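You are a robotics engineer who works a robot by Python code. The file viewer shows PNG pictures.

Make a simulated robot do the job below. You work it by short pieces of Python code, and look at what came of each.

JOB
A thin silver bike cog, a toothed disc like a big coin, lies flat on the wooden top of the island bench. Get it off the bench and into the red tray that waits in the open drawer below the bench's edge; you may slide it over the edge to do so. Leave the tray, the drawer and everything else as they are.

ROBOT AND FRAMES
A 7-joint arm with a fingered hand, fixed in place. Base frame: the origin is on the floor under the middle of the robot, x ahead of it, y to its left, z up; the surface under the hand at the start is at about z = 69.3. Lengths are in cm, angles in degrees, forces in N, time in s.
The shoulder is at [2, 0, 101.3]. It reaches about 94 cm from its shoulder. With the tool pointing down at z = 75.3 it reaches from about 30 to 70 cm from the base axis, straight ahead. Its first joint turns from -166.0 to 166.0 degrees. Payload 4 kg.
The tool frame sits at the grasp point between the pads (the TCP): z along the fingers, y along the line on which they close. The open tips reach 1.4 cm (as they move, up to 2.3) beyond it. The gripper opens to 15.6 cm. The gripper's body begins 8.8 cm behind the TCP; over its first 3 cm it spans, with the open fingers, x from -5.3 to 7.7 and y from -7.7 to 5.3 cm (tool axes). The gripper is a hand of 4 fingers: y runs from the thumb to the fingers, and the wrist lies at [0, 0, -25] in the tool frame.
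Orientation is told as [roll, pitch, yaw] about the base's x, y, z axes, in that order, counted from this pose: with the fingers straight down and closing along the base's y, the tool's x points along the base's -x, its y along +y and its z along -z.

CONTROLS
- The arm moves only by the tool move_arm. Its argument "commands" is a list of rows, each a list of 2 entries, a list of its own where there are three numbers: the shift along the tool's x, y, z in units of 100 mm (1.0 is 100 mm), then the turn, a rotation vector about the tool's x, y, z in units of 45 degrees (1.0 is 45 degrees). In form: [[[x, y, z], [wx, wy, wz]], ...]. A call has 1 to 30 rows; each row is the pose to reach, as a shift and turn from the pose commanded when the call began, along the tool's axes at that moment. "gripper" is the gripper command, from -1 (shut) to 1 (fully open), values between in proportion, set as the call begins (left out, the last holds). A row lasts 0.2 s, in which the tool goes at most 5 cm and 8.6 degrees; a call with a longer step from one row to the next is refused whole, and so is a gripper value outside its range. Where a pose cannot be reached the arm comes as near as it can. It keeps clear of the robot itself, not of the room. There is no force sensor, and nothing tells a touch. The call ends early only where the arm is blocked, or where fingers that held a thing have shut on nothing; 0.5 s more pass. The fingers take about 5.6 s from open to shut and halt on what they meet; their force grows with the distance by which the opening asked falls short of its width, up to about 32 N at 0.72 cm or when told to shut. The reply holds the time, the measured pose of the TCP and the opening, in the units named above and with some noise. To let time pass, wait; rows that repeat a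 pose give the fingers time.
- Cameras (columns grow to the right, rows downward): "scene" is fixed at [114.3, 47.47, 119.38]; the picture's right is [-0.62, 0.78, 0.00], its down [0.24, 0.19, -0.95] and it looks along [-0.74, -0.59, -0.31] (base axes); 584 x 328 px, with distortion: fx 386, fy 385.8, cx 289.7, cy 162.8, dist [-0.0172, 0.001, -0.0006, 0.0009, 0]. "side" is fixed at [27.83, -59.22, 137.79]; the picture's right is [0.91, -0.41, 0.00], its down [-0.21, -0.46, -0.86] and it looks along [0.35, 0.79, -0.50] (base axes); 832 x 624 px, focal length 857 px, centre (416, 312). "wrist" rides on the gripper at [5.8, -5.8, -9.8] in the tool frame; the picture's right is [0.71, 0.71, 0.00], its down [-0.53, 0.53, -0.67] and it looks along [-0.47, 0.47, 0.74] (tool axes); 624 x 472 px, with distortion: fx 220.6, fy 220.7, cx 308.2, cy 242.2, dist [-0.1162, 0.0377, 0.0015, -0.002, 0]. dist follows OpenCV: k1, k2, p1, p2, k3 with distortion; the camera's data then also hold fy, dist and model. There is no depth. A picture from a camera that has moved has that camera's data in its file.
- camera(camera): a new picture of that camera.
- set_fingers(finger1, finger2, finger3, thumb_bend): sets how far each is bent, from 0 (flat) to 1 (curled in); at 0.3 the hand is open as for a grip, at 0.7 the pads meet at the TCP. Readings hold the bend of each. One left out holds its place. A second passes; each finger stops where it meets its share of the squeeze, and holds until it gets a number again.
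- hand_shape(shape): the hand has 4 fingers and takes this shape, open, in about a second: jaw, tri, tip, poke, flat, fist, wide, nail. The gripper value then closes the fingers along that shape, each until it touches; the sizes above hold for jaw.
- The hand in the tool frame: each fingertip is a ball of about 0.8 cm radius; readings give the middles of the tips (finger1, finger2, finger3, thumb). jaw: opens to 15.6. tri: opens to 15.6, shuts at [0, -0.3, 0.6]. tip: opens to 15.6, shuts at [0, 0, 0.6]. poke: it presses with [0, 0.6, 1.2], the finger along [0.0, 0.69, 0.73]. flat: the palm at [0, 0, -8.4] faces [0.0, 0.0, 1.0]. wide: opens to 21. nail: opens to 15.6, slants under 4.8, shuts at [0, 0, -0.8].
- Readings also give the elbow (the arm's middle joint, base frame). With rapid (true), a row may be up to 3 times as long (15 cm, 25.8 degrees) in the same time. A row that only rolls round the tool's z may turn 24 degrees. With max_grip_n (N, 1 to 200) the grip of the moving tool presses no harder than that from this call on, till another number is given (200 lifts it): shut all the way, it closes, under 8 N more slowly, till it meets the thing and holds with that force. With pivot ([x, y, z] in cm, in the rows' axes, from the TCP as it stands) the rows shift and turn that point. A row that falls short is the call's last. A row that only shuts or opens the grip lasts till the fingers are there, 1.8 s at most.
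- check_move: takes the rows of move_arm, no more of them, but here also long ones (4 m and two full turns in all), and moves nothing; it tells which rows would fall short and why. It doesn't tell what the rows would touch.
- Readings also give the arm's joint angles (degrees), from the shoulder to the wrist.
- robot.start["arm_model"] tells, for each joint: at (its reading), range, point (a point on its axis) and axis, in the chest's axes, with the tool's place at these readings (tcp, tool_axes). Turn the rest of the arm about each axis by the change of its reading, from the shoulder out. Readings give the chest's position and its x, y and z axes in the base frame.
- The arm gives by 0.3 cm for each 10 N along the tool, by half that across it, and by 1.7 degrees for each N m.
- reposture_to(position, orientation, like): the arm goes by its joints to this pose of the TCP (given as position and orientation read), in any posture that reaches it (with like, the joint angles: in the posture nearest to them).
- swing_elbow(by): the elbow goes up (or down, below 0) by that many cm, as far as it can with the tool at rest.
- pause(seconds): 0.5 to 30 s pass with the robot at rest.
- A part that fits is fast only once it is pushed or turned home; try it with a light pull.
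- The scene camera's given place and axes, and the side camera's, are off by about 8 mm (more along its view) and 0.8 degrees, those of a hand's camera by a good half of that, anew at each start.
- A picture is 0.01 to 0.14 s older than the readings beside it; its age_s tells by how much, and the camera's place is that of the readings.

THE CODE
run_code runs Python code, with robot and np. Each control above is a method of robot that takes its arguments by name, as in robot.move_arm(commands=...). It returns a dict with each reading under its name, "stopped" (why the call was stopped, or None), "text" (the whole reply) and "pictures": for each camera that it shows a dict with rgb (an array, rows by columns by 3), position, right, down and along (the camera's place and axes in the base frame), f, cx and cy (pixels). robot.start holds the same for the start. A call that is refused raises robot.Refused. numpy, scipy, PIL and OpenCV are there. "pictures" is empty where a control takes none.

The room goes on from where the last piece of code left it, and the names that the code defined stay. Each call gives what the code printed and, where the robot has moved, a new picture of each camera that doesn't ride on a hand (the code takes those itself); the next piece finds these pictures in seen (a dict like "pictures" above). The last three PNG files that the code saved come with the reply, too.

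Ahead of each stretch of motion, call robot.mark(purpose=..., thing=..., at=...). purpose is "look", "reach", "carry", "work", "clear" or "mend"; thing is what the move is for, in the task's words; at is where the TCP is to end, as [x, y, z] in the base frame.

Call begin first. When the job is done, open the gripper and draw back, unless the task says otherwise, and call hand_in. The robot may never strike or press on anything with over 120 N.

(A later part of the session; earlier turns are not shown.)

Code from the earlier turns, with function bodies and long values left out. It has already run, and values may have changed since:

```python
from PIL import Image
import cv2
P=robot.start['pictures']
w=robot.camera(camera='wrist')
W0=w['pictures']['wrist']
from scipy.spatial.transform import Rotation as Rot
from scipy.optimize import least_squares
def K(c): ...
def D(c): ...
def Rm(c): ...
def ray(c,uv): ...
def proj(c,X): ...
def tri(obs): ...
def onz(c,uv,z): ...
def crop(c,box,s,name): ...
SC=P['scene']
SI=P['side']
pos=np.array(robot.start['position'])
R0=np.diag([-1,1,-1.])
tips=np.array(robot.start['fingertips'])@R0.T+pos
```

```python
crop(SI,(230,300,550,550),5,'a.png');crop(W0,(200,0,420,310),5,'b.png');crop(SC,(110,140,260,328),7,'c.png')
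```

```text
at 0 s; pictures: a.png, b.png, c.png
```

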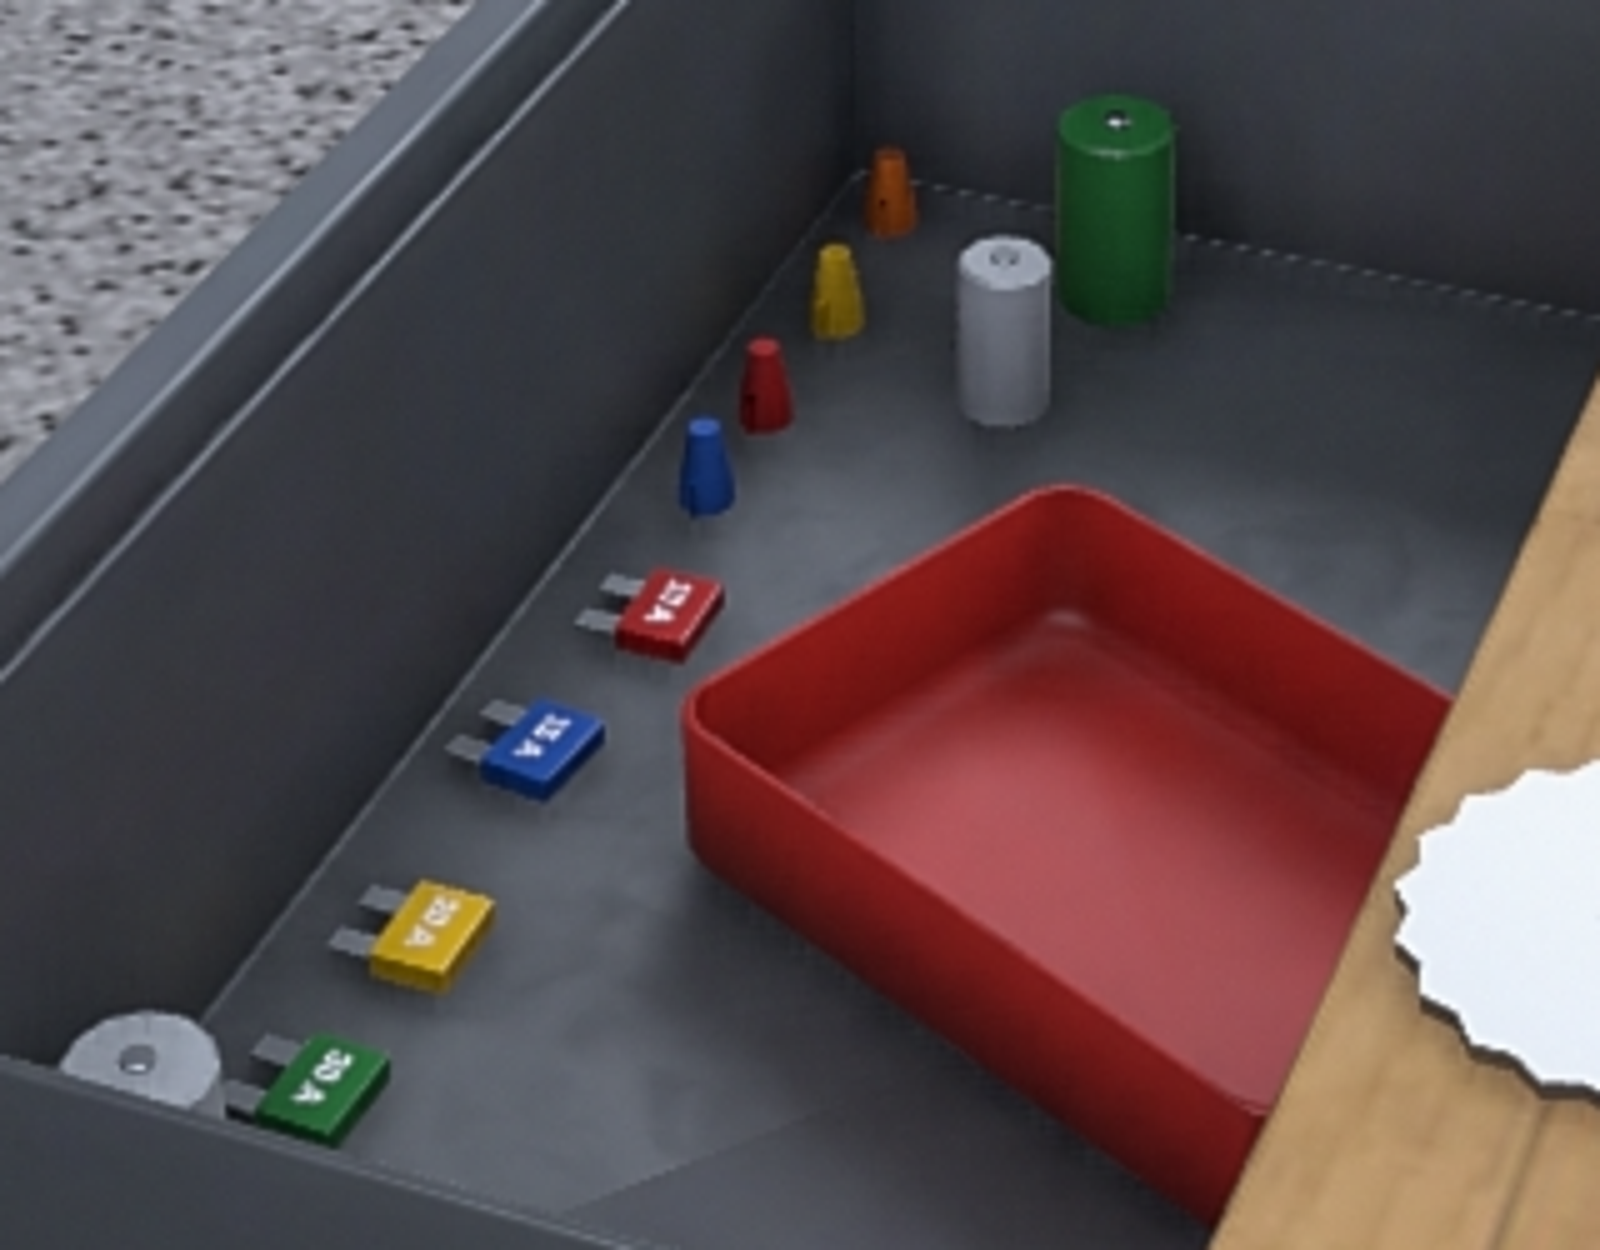

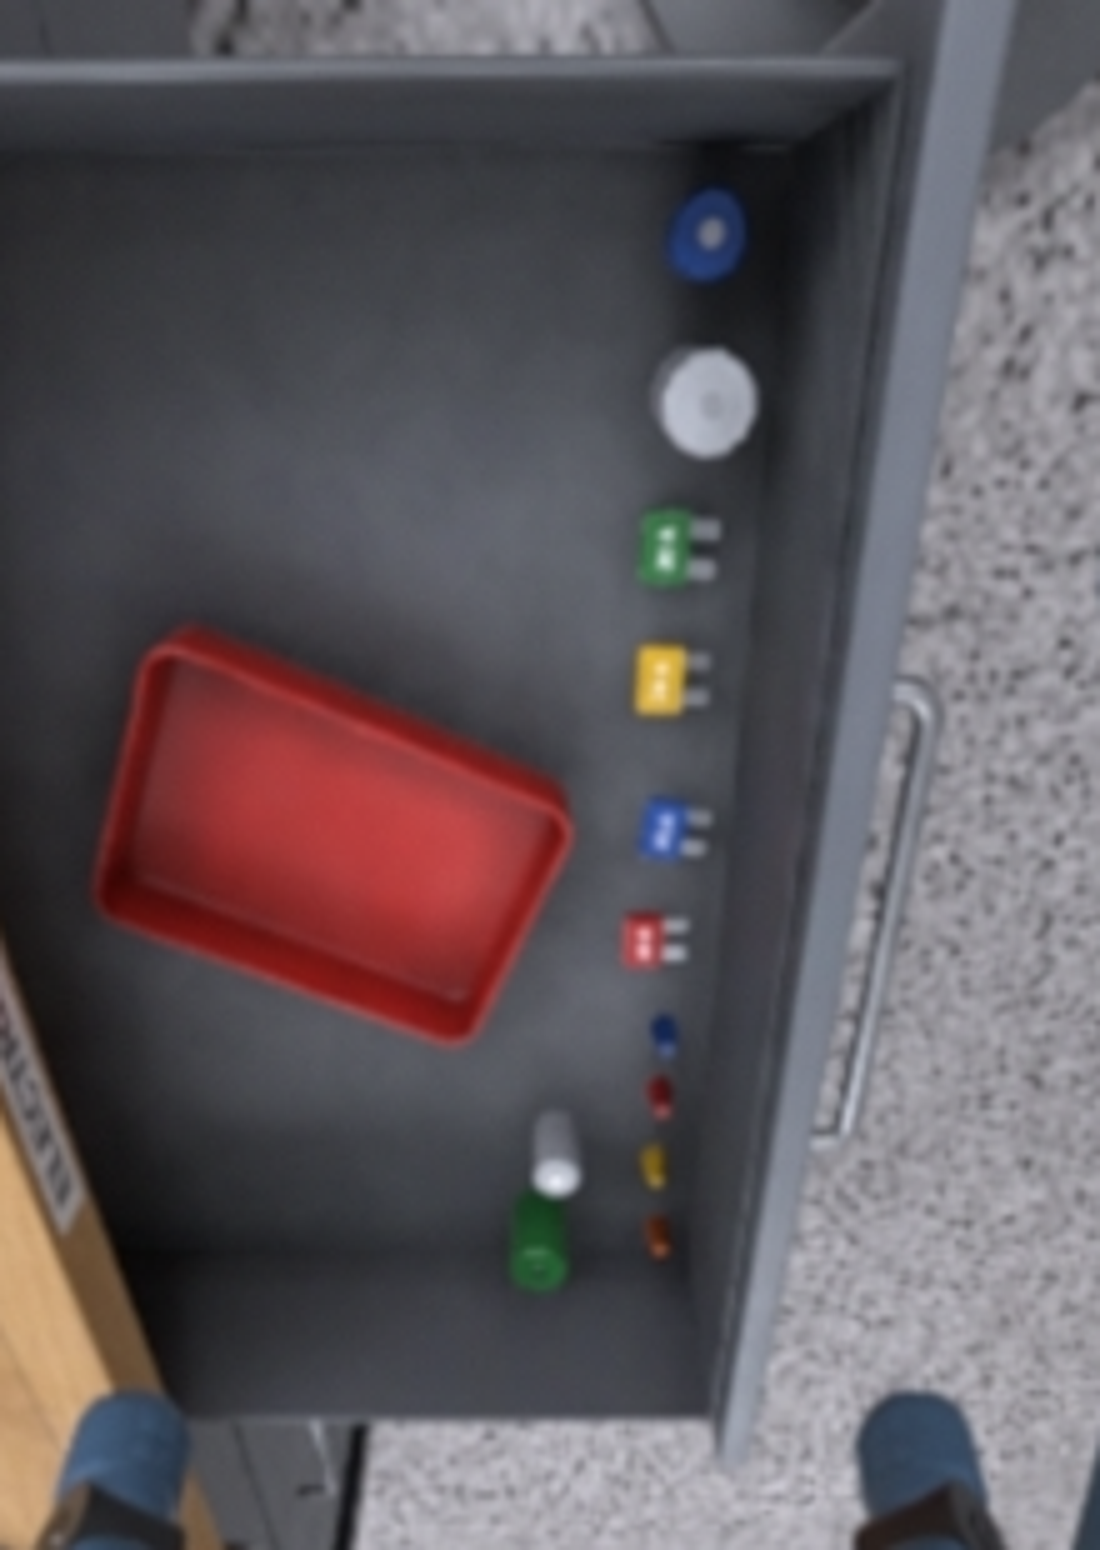

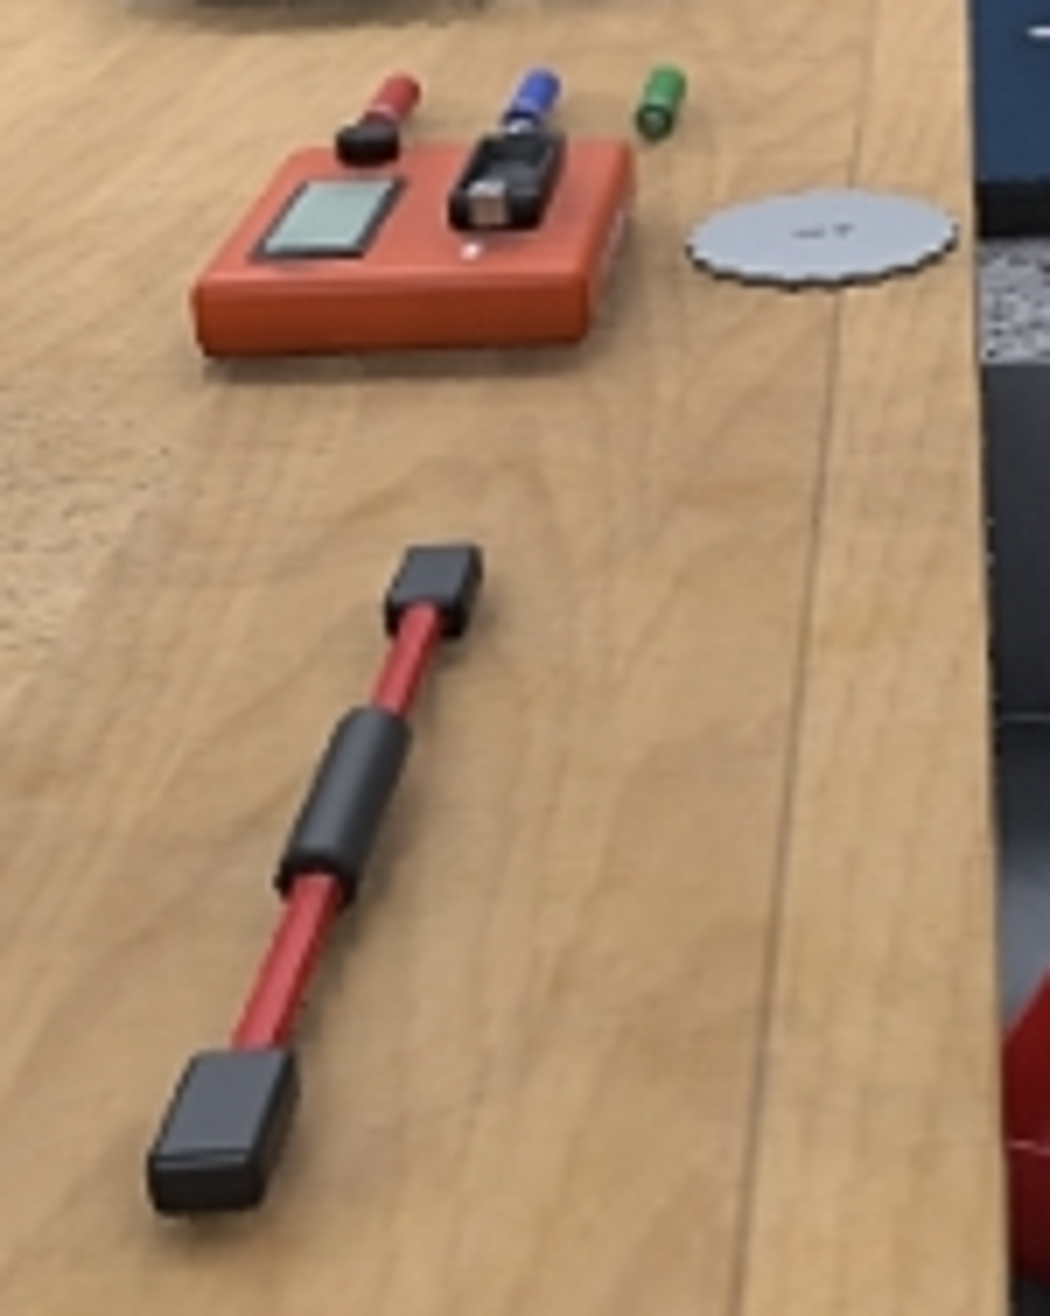

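```python
def cp(o,s,p): return (o[0]+p[0]/s,o[1]+p[1]/s)
sa=lambda *p:cp((300,20),12,p); sb=lambda *p:cp((180,100),6,p); sc=lambda *p:cp((240,160),7,p)
ia=lambda *p:cp((230,300),5,p); wb=lambda *p:cp((200,0),5,p); sd=lambda *p:cp((110,140),7,p)
h=lambda *p:(p[0]/2,p[1]/2)
OBS={
 'cog':{'sc':cp((190,150),14,(526,324)),'si':cp((480,420),7,(567,455)),'w':cp((20,0),5,(410,394))},
 'gf':{'sc':sc(886,724),'si':ia(324,1078),'w':wb(666,548)},
 'yf':{'sc':sc(943,824),'si':ia(433,923),'w':wb(661,681)},
 'bf':{'sc':sc(1046,975),'si':ia(543,737),'w':wb(664,830)},
 'rf':{'sc':sc(1103,1126),'si':ia(669,602),'w':wb(643,942)},
 'wbat':{'sc':sc(873,492),'si':ia(137,1056),'w':wb(713,404)},
 'bbat':{'sc':sc(818,457),'w':wb(712,233)},
 'wb2':{'si':ia(1005,256),'w':wb(557,1179)},
 'gb2':{'si':ia(1118,119),'w':wb(539,1270)},
 'plus':{'sc':sd(472,249),'w':cp((20,0),5,(168,706))},
 'plug1':{'sc':sd(436,570),'si':h(1378,696)},
 'plug2':{'sc':sd(224,1100),'si':h(1410,539)},
 'lcd':{'sc':sd(328,214),'si':h(1497,958)},
 'dcorner':{'sc':sc(906,189),'si':h(349,992),'w':wb(900,63)},
}
TIPO=[{'sc':sa(860,608),'si':sb(162,514)},{'sc':sa(1112,674),'si':sb(602,243),'w':wb(910,1437)},{'sc':sa(313,686),'si':sb(1333,334),'w':wb(133,1437)},{'sc':sa(172,610),'si':sb(975,640)}]
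print('plus check', tri([(SC,OBS['plus']['sc']),(SI,h(1352,1029))]), tri([(SC,OBS['plus']['sc']),(W0,OBS['plus']['w'])]),tri([(SC,OBS['plus']['sc']),(SI,h(1378,880))]))
def adj(c,p):
    c=dict(c);R=Rot.from_rotvec(np.radians(p[3:])).as_matrix();M=Rm(c)@R.T
    c['right'],c['down'],c['along']=M;c['position']=np.array(c['position'])+p[:3];return c
names=list(OBS)
C0={'sc':SC,'si':SI,'w':W0}
X0=np.array([tri([(C0[k],v) for k,v in OBS[n].items()])[0] for n in names])
def res(p):
    C={k:adj(C0[k],p[6*i:6*i+6]) for i,k in enumerate(C0)}
    X=p[18:].reshape(-1,3);r=[]
    for n,x in zip(names,X):
        for k,v in OBS[n].items(): r+=list((proj(C[k],x)[0]-v)/0.5)
    for t,o in zip(tips,TIPO):
        for k,v in o.items(): r+=list((proj(C[k],t)[0]-v)/{'sc':0.7,'si':1.4,'w':2}[k])
    sg=np.array([.6]*3+[.6]*3)
    r+=list(p[:6]/sg)+list(p[6:12]/sg)+list(p[12:18]/(sg*.55))
    z=[X[names.index(n)][2] for n in ['gf','yf','bf','rf']]
    r+=list((z-np.mean(z))/0.05)
    r.append((X[names.index('plug1')][2]-X[names.index('plug2')][2])/0.05)
    return np.array(r)
s=least_squares(res,np.r_[np.zeros(18),X0.ravel()],loss='soft_l1')
print(s.x[:18].reshape(3,6));print(s.fun)
C={k:adj(C0[k],s.x[6*i:6*i+6]) for i,k in enumerate(C0)}
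XX=dict(zip(names,s.x[18:].reshape(-1,3)));print(XX)
cov=np.linalg.inv(s.jac.T@s.jac);print(np.sqrt(np.diag(cov))[:21])
```

```text
plus check (array([ 66.94, -21.98,  90.43]), [0.16, 0.16]) (array([ 71.58, -15.64,  93.31]), [0.18, 0.18]) (array([ 71.08, -16.95,  92.79]), [0.45, 0.45])
[[ 0.2  -0.3  -0.48  0.13 -0.09  0.28]
 [ 0.62  0.47  0.02  0.54  0.05  0.54]
 [-0.12  0.5  -0.24 -0.05 -0.06 -0.1 ]]
[-0.76 -0.27  0.13 -0.18  0.51 -0.42  0.02 -0.01 -0.09 -0.17 -0.24 -0.14
 -0.01  0.15 -0.09 -0.26 -0.25 -0.34 -0.24 -0.16 -0.07 -0.19  0.07  0.07
 -0.    0.39  0.09  0.27  0.33 -0.14 -0.37  0.22 -0.34 -0.1  -0.27  0.13
  0.77 -0.04 -0.45 -0.11  0.03 -0.02  0.05 -0.05 -0.16  0.13 -0.27  0.37
  0.04  0.04 -0.02  0.02 -0.81 -0.17 -0.43 -0.03  0.37  0.11  0.38  0.04
  0.66  0.12  0.21 -0.03  0.33 -0.76  0.16  0.27  0.1   0.13 -0.19  0.01
  0.35  0.07 -0.64  0.02  0.46  0.16  0.26  0.48  0.38 -0.44 -0.55  0.32
  0.5   0.61  0.17  0.84 -0.11  0.12  0.34 -0.49 -0.81  0.22 -0.15  0.47
  1.04  0.79  0.04  0.89  0.09  0.9  -0.36  1.51 -0.72 -0.16 -0.19 -0.31
 -0.1  -0.06 -0.2   0.36 -0.1 ]
{'cog': array([ 60.87, -13.72,  90.45]), 'gf': array([44.6 , 13.16, 70.27]), 'yf': array([48.45, 17.15, 70.27]), 'bf': array([53.09, 22.67, 70.27]), 'rf': array([57.89, 26.52, 70.29]), 'wbat': array([39.94,  9.75, 75.55]), 'bbat': array([36.64,  6.01, 74.37]), 'wb2': array([70.16, 32.43, 74.39]), 'gb2': array([75.35, 36.08, 75.58]), 'plus': array([ 72.21, -15.74,  92.58]), 'plug1': array([83.37, -1.86, 91.2 ]), 'plug2': array([96.67, 11.56, 91.21]), 'lcd': array([ 73.24, -21.25,  92.7 ]), 'dcorner': array([31.95,  6.3 , 83.33])}
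[0.4  0.36 0.35 0.24 0.27 0.24 0.3  0.38 0.29 0.21 0.22 0.23 0.15 0.17
 0.11 0.23 0.24 0.23 0.16 0.18 0.18]
at 0 s; pictures: none, as the robot has not moved
```

```python
zc=90.45;zb=90.12
b=lambda *p:cp((480,420),7,p)
teeth=[(487,224),(600,231),(708,257),(805,302),(881,364),(926,438),(938,518),(910,594),(850,655),(758,696),(645,714),(524,706),(408,677),(308,622),(239,555),(203,478),(202,400),(236,332),(301,276),(388,238)]
T=np.array([onz(C['si'],b(*t),zc) for t in teeth]);cc=T.mean(0);print(cc,np.linalg.norm(T-cc,axis=1), np.degrees(np.arctan2(*(T-cc)[:,1::-1].T)))
print('thick', proj(C['si'],[T[10],T[10]-[0,0,.3]])*7)
E=[onz(C['si'],p,zb) for p in [b(350,0),b(0,790),h(1341,208),h(880,1248),h(1176,570)]];print(np.array(E))
E2=[onz(C['sc'],p,zb) for p in [sd(968,0),sd(978,300),sd(1009,1310)]];print(np.array(E2))
wc=lambda *p:cp((20,0),5,p)
E3=[onz(C['w'],p,zb) for p in [wc(440,0),wc(640,440),wc(828,885),wc(965,1200)]];print(np.array(E3))
e=np.array(E)[:,:2];u=np.linalg.svd(e-e.mean(0))[2][0];u*=np.sign(u[0]);n=np.array([-u[1],u[0]]);print('u',u,np.degrees(np.arctan2(u[1],u[0])),'n',n)
O=cc[:2]+n*((e.mean(0)-cc[:2])@n);print('O',O)
def L(X): X=np.array(X);return np.r_[(X[:2]-O)@u,(X[:2]-O)@n,X[2]]
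def G(l): return np.r_[O+u*l[0]+n*l[1],l[2]]
print('cog',L(cc))
for p in E+E2+E3: print(L(p))
print('tray')
for o in [[('sc',sc(236,719)),('w',wb(155,653))],[('sc',sc(866,838)),('w',wb(566,826)),('si',ia(688,706))],[('sc',sc(785,1148)),('w',wb(462,1041)),('si',ia(1068,486))]]:
    X,r=tri([(C[k],v) for k,v in o]);print(X,r,L(X))
for p in [(155,653),(566,826),(462,1041),(101,908)]:
    X=onz(C['w'],wb(*p),73.9);print(X,L(X))
print('tester')
for p in [(1312,858),(1575,908),(1568,1125),(1264,1048)]:
    X=onz(C['si'],h(*p),92.5);print(X,L(X))
for k in XX: print(k,L(XX[k]))
# top-down orthophoto
def ortho(c,z,ur=(-25,40),nr=(-20,40),s=18):
    a,bb=np.meshgrid(np.arange(ur[0],ur[1],1/s),np.arange(nr[1],nr[0],-1/s))
    X=np.c_[O+a.reshape(-1,1)*u+bb.reshape(-1,1)*n,np.full(a.size,z)]
    p=proj(c,X).reshape(*a.shape,2).astype(np.float32)-.5
    return cv2.remap(c['rgb'],p[...,0],p[...,1],cv2.INTER_CUBIC)
Image.fromarray(ortho(C['si'],zb+.2)).save('a.png');Image.fromarray(ortho(C['w'],73.9)).save('b.png')
```

```text
[ 60.81 -13.75  90.45] [4.32 4.29 4.31 4.35 4.36 4.32 4.31 4.29 4.31 4.28 4.27 4.26 4.32 4.32
 4.32 4.29 4.29 4.29 4.3  4.34] [  70.79   52.29   34.27   16.43   -1.38  -19.37  -37.96  -56.64  -74.28
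  -91.95 -109.91 -127.91 -145.6  -163.7   178.98  160.96  142.42  124.38
  105.92   87.85]
thick [[4005.   3654.  ]
 [4002.7  3674.09]]
[[ 63.24  -4.63  90.12]
 [ 52.42 -15.61  90.12]
 [139.56  72.71  90.12]
 [ 45.93 -22.24  90.12]
 [ 82.91  15.62  90.12]]
[[ 36.61 -31.26  90.12]
 [ 61.46  -6.24  90.12]
 [ 91.25  23.67  90.12]]
[[ 53.21 -14.44  90.12]
 [ 58.1   -9.52  90.12]
 [ 66.39  -0.34  90.12]
 [ 75.44   9.74  90.12]]
u [0.7  0.71] 45.40243793513251 n [-0.71  0.7 ]
O [ 57.47 -10.45]
cog [-0.   -4.7  90.45]
[ 8.2  -0.03 90.12]
[-7.22 -0.03 90.12]
[116.85  -0.07  90.12]
[-16.5   -0.06  90.12]
[36.42  0.19 90.12]
[-29.47   0.24  90.12]
[ 5.8   0.11 90.12]
[48.02 -0.1  90.12]
[-5.83  0.23 90.12]
[ 1.11  0.2  90.12]
[13.47  0.75 90.12]
[27.    1.38 90.12]
tray
[61.9   0.35 73.95] [0.11, 0.11] [10.81  4.43 73.95]
[55.32 18.01 73.9 ] [0.02, 0.03, 0.02] [18.76 21.51 73.9 ]
[67.4  22.5  73.86] [0.03, 0.05, 0.03] [30.44 16.07 73.86]
[61.99  0.26 73.9 ] [10.8  4.3 73.9]
[55.35 18.01 73.9 ] [18.78 21.49 73.9 ]
[67.34 22.52 73.9 ] [30.41 16.12 73.9 ]
[73.92  4.84 73.9 ] [22.44 -0.98 73.9 ]
tester
[ 70.75 -12.83  92.5 ] [  7.63 -11.13  92.5 ]
[ 78.55 -19.96  92.5 ] [  8.03 -21.69  92.5 ]
[ 69.45 -28.99  92.5 ] [ -4.79 -21.55  92.5 ]
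[ 61.97 -21.52  92.5 ] [ -4.71 -10.98  92.5 ]
cog [ 0.06 -4.72 90.45]
gf [ 7.78 25.74 70.27]
yf [13.32 25.8  70.27]
bf [20.51 26.37 70.27]
rf [26.63 25.66 70.29]
wbat [ 2.08 26.66 75.55]
bbat [-2.9  26.39 74.37]
wb2 [39.45 21.07 74.39]
gb2 [45.69 19.94 75.58]
plus [  6.59 -14.22  92.58]
plug1 [ 24.31 -12.41  91.2 ]
plug2 [ 43.2  -12.46  91.21]
lcd [  3.39 -18.81  92.7 ]
dcorner [-5.99 29.93 83.33]
at 0 s; pictures: a.png, b.png
```

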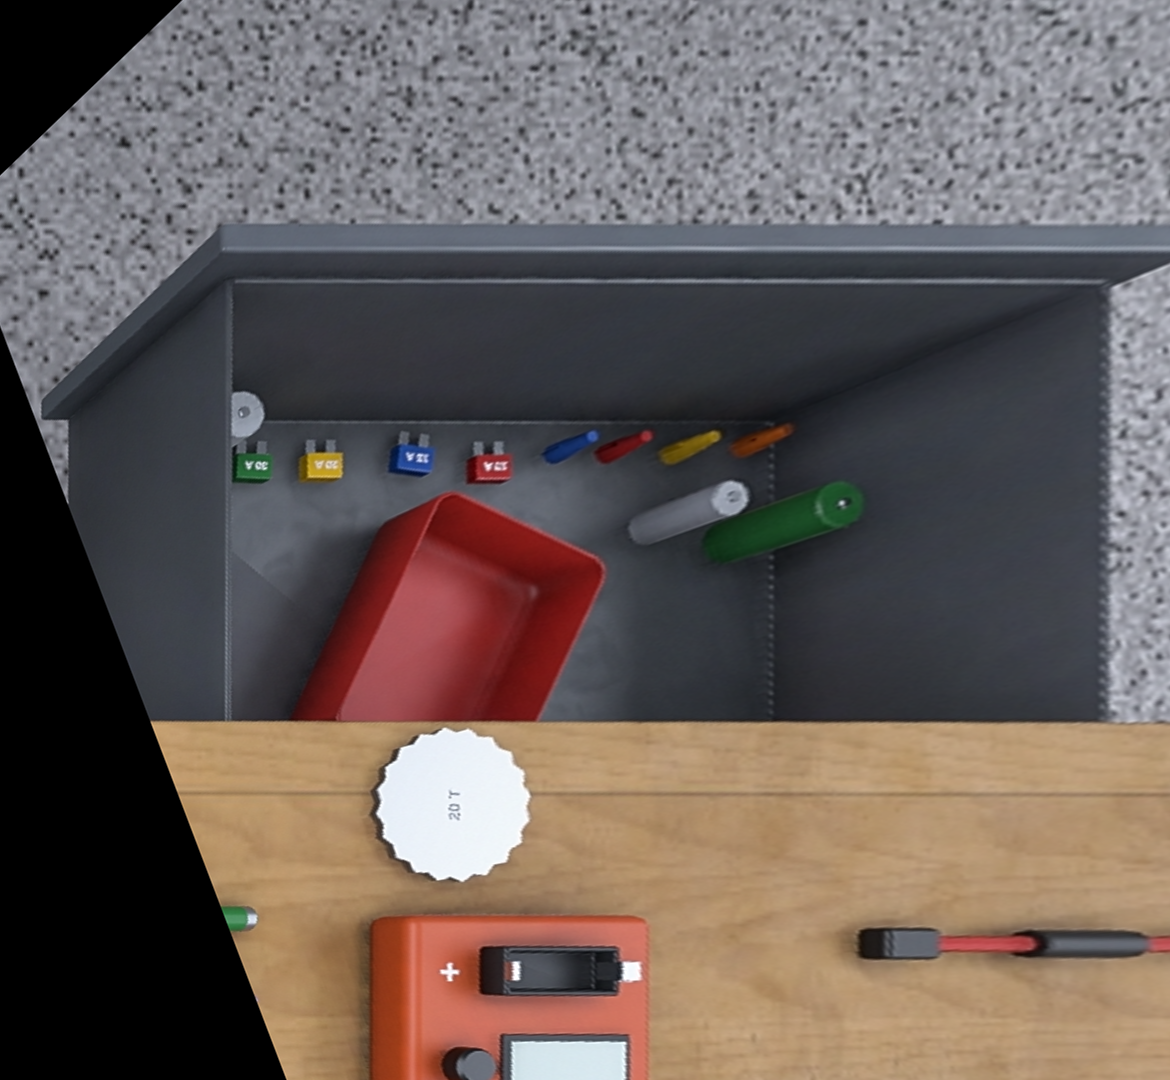

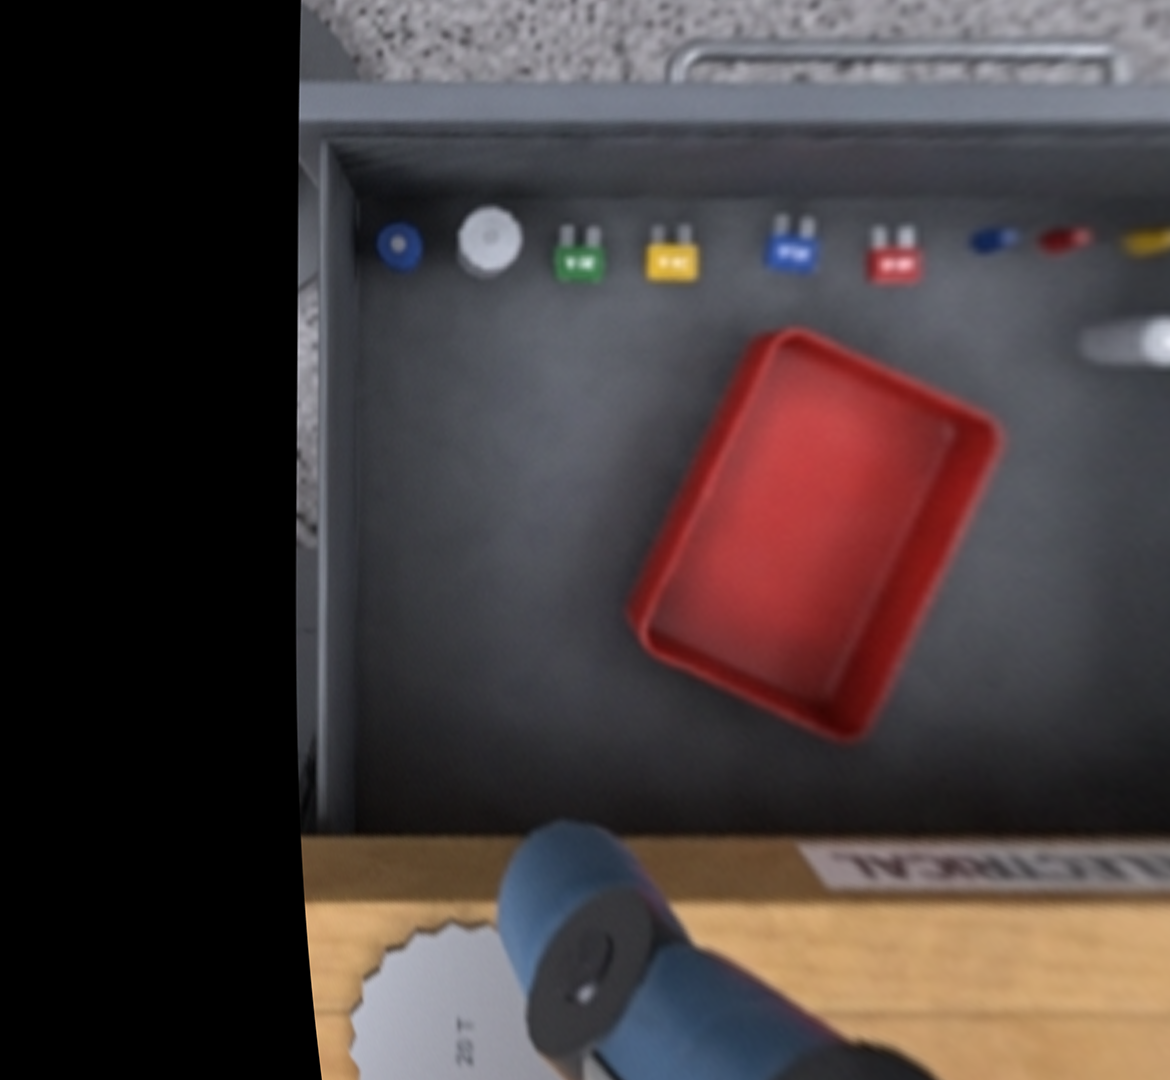

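```python
from scipy.spatial.transform import Slerp
U=np.r_[u,0];N=np.r_[n,0];Z=np.array([0,0,1.])
def Rt(phi,yaw=0):
    p=np.radians(phi);z=-N*np.cos(p)-Z*np.sin(p);y=-Z*np.cos(p)+N*np.sin(p)
    return Rot.from_euler('z',yaw,degrees=True).as_matrix()@np.c_[np.cross(y,z),y,z]
cmd=[np.array([47.63,8.44,112.8]),R0.copy()]
def rows(poses,c=None):
    p0,r0=c or cmd
    return [[list(map(float,r0.T@(p-p0)/10)),list(map(float,Rot.from_matrix(r0.T@r).as_rotvec(degrees=True)/45))] for p,r in poses]
def gv(w): return float(w/15.6*2-1)
for ph in (10,15):
    plan=[(G([0,-6,95]),Rt(90)),(G([0,-6,92]),Rt(90)),(G([0,-2.6,92]),Rt(90)),(G([0,3,95]),Rt(55)),(G([0,6,91.5]),Rt(ph)),(G([0,2.2,90.4]),Rt(ph)),(G([3,5,94]),Rt(ph+10)),(G([18,12,92]),Rt(55)),(G([20,9,75.5]),Rt(55)),(G([20,13,73.5]),Rt(60)),(G([18,14,100]),Rt(70))]
    print(robot.check_move(commands=rows(plan))['text'])
print('drawer front top',L(tri([(C['sc'],sc(908,122)),(C['si'],h(308,990))])[0]),L(tri([(C['sc'],sc(948,119)),(C['si'],h(281,981))])[0]))
print('tray floor corner',L(tri([(C['w'],wb(462,995)),(C['si'],ia(1066,613))])[0]), 'drawer floor corner',L(tri([(C['w'],wb(688,1255)),(C['si'],ia(860,173))])[0]))
AM=robot.start['arm_model']
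def fk(q):
    T=np.eye(4);pts=[]
    for i in range(7):
        a=np.array(AM['axis'][i]);a=a/np.linalg.norm(a);p=np.array(AM['point'][i])
        pts.append((T@np.r_[p,1])[:3]+[0,0,101.3])
        R=Rot.from_rotvec(a*np.radians(q[i]-AM['at'][i])).as_matrix();M=np.eye(4);M[:3,:3]=R;M[:3,3]=p-R@p;T=T@M
    return (T@np.r_[AM['tcp'],1])[:3]+[0,0,101.3],T[:3,:3]@np.array(AM['tool_axes']).T,np.array(pts)
def ik(p,r,q0):
    lo,hi=np.array(AM['range']).T
    def f(q):
        a,b_,_=fk(q);return np.r_[a-p,Rot.from_matrix(b_@r.T).as_rotvec(degrees=True)*.5,(q-q0)*.01]
    return least_squares(f,np.clip(q0,lo+.01,hi-.01),bounds=(lo,hi)).x
q=np.array(AM['at']);prev=tuple(cmd)
for p,r in plan:
    sl=Slerp([0,1],Rot.from_matrix([prev[1],r]))
    for t in np.linspace(0,1,6)[1:]: q=ik(prev[0]*(1-t)+p*t,sl(t).as_matrix(),q)
    prev=(p,r);a,_,pts=fk(q);print(q.round(0),np.linalg.norm(a-p).round(2),'elbow',L(pts[3]),'wrist',L(pts[5]))
```

```text
every row is in reach
fingertips at the last pose, as now bent (base frame): [[54.3, 5.9, 99.5], [54.6, 17.7, 96.5], [66.3, 18.2, 99.5], [66.1, 6.4, 102.4]]
every row is in reach
fingertips at the last pose, as now bent (base frame): [[54.3, 5.9, 99.5], [54.6, 17.7, 96.5], [66.3, 18.2, 99.5], [66.1, 6.4, 102.4]]
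drawer front top [-8.01 30.47 85.  ] [-7.99 31.95 85.06]
tray floor corner [29.88 15.9  70.23] drawer floor corner [51.25 30.13 68.5 ]
[-136.  -62. -106.   57.  122.  -94.   54.] 0.01 elbow [-27.61  17.71 115.83] wrist [ -0.01  -5.99 120.04]
[-135.  -63. -106.   60.  121.  -90.   56.] 0.0 elbow [-28.25  17.21 114.96] wrist [ -0.    -6.   117.04]
[-130.  -61. -104.   71.  122.  -88.   61.] 0.0 elbow [-30.4   17.82 116.51] wrist [ -0.    -2.6  117.04]
[-119.  -38. -100.  111.  101.  -66.   95.] 0.0 elbow [-33.8   26.08 126.57] wrist [  0.    17.35 115.52]
[-144.  -42. -122.  131.   56.  -91.  142.] 0.0 elbow [-24.84  24.42 124.28] wrist [-0.   30.18 98.  ]
[-143.  -44. -126.  127.   51.  -88.  141.] 0.0 elbow [-25.28  23.24 123.19] wrist [ 0.   26.39 96.89]
[-139.  -38. -114.  123.   68.  -81.  130.] 0.0 elbow [-26.68  25.76 125.94] wrist [  3.    27.69 104.58]
[-158.  -55. -108.   88.   92.  -84.  106.] 0.0 elbow [-17.87  22.87 119.04] wrist [ 17.99  26.36 112.51]
[-164.  -71. -120.   83.   80.  -75.  113.] 0.0 elbow [-13.66  20.83 110.23] wrist [20.   23.36 96.02]
[-164.  -73. -118.   85.   82.  -75.  115.] 0.0 elbow [-13.47  20.63 109.23] wrist [20.   25.52 95.19]
[-156.  -56.  -97.   75.  105.  -95.   93.] 0.0 elbow [-18.38  22.8  119.33] wrist [ 17.99  22.56 123.53]
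at 0 s; pictures: scene, side
```

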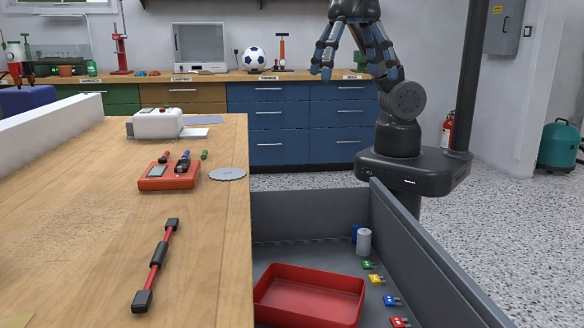

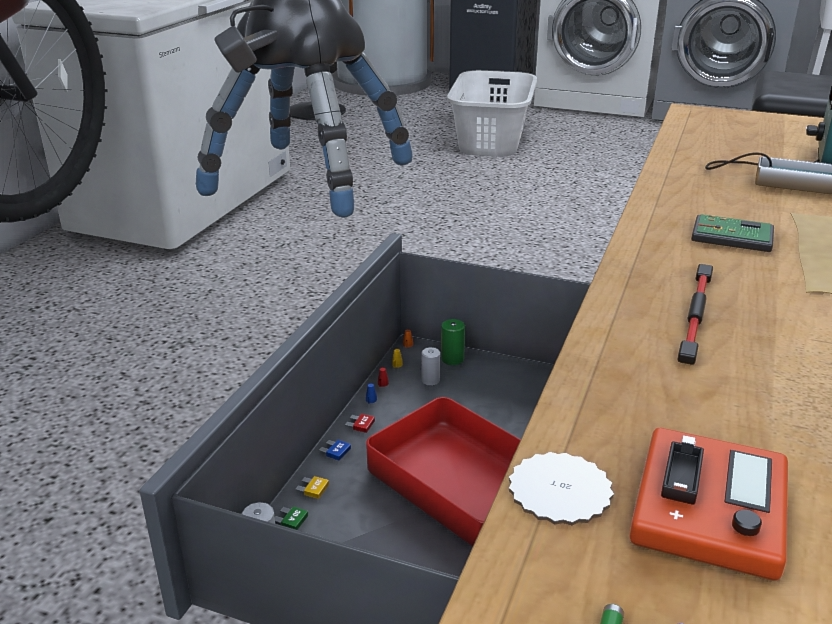

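```python
from math import comb
def bez(pts,t):
    k=len(pts)-1;return sum(comb(k,i)*t**i*(1-t)**(k-i)*np.array(p,float) for i,p in enumerate(pts))
ss=lambda t:t*t*(3-2*t)
def Rof(r): return Rot.from_euler('xyz',r['orientation'],degrees=True).as_matrix()@R0
def tipsW(r): return np.array(r['fingertips'])@Rof(r).T+np.array(r['position'])
def go(poses,**kw):
    global last
    r=robot.move_arm(commands=rows(poses),**kw);last=r
    cmd[0],cmd[1]=poses[-1][0].copy(),poses[-1][1].copy()
    print(r['text']);print('stopped',r['stopped'],'cmd',L(cmd[0]),'meas',L(r['position']),'rot err',Rot.from_matrix(cmd[1].T@Rof(r)).as_rotvec(degrees=True))
    print('tips',[L(t) for t in tipsW(r)])
    return r
def wrist(name='w.png'):
    w=robot.camera(camera='wrist')['pictures']['wrist'];Image.fromarray(w['rgb']).resize((1248,944),Image.LANCZOS).save(name);return w
goal=G([0,-5.9,94.3])
robot.mark(purpose='reach',thing='bike cog',at=[float(x) for x in G([0,-5.9,92.1])])
r=robot.hand_shape(shape='tip');print(r['text'])
sl=Slerp([0,1],Rot.from_matrix([cmd[1],Rt(90)]))
ps=[(bez([cmd[0],G([0,-5.9,106]),goal],ss(t)),sl(ss(min(1,t*1.15))).as_matrix()) for t in np.linspace(0,1,23)[1:]]
r1=go(ps,gripper=gv(2.2))
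W1=wrist()
```

```text
clock: 0.9
position: [47.64, 8.45, 112.81]
orientation: [0.0, -0.2, 0.0]
width: 15.6
shape: tip
bend: [0.09, 0.3, 0.09, 0.22]
fingertips: [[11.17, -0.03, -0.79], [-0.04, 8.55, 0.59], [-11.14, 0.01, -0.85], [-0.06, -8.61, 0.66]]
joint angles: [-135.3, -32.4, -94.2, 75.9, 147.1, -99.6, 124.2]
elbow: [17.07, -9.73, 128.58]
chest position: [-0.01, 0.11, 101.37]
chest axes: [[1.0, 0.0, 0.0], [0.0, 1.0, 0.0], [0.0, 0.0, 1.0]]
clock: 5.8
position: [61.65, -14.71, 94.43]
orientation: [0.2, 0.1, 45.3]
width: 2.21
shape: tip
bend: [0.02, 0.64, 0.02, 0.64]
fingertips: [[11.36, -0.05, -1.07], [-0.01, 1.84, 0.55], [-11.4, 0.03, -1.1], [-0.05, -1.85, 0.66]]
joint angles: [-135.5, -63.3, -103.7, 57.5, 119.7, -93.8, 55.4]
elbow: [25.45, -18.19, 115.34]
joints allow a turn about the tool's z of: [120.0, -230.0]
chest position: [-0.01, 0.11, 101.37]
chest axes: [[1.0, 0.0, 0.0], [0.0, 1.0, 0.0], [0.0, 0.0, 1.0]]
stopped None cmd [-0.  -5.9 94.3] meas [-0.1  -5.97 94.43] rot err [-0.2  0.1  0.1]
tips [array([-11.45,  -6.  ,  95.52]), array([-0.08, -4.13, 93.89]), array([11.31, -5.96, 95.51]), array([-0.05, -7.82, 93.76])]
at 6 s; pictures: scene, side, w.png
```

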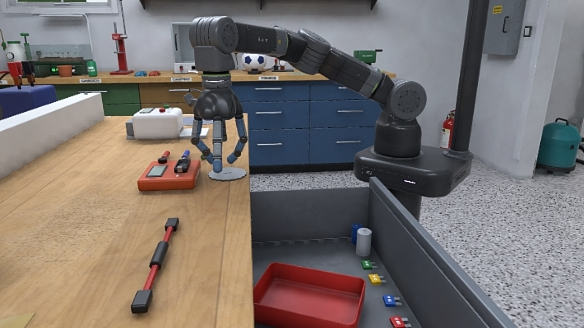

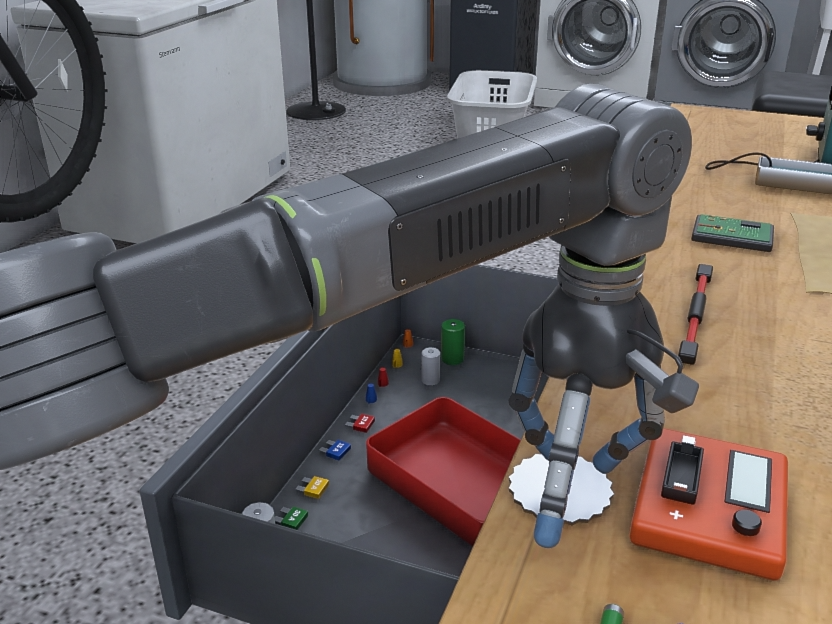

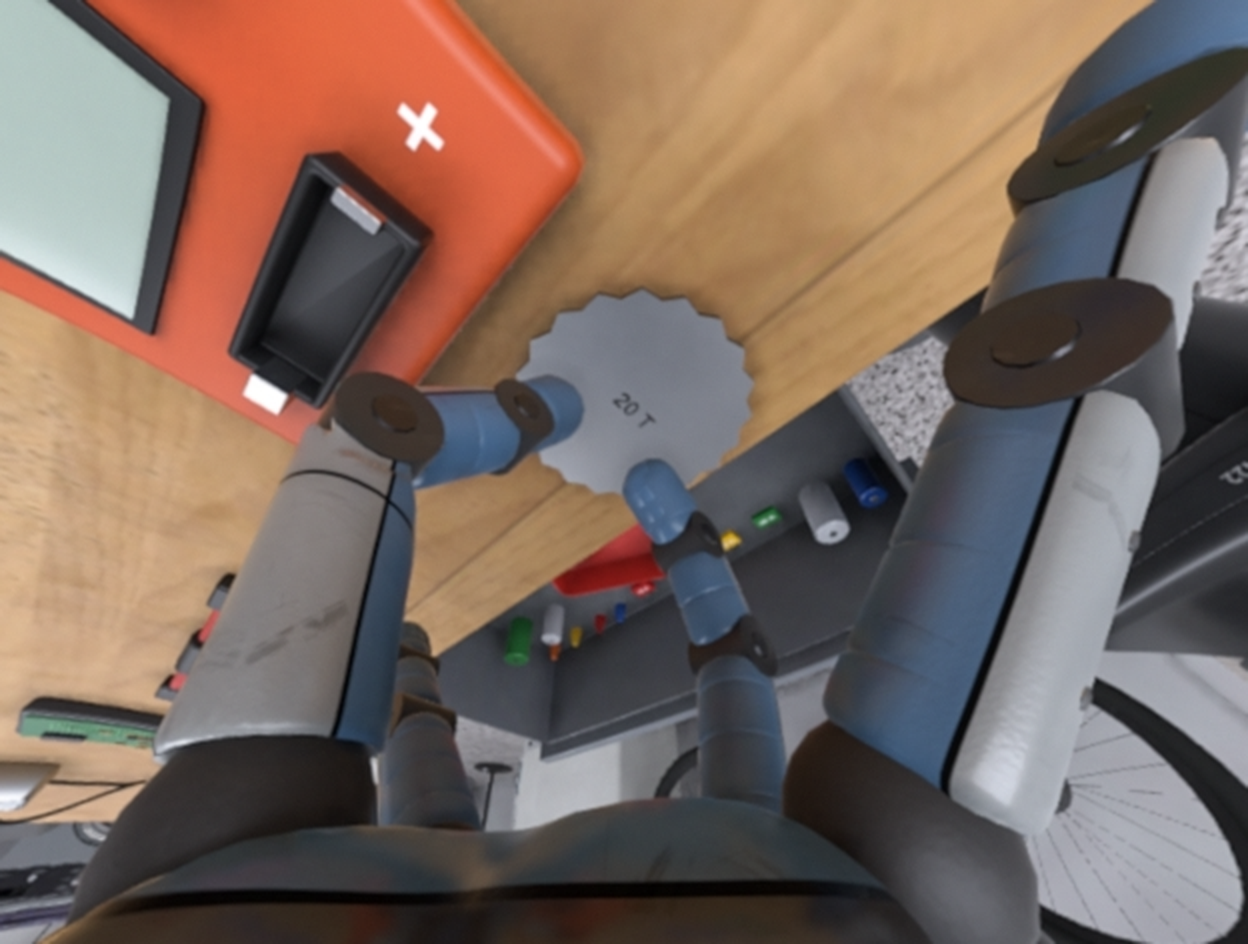

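```python
S1=dict(seen)
crop(S1['side'],(490,380,720,560),6,'a.png');crop(W1,(180,40,460,340),5,'b.png');crop(S1['scene'],(180,110,270,190),13,'c.png')
```

```text
at 6 s; pictures: a.png, b.png, c.png
```

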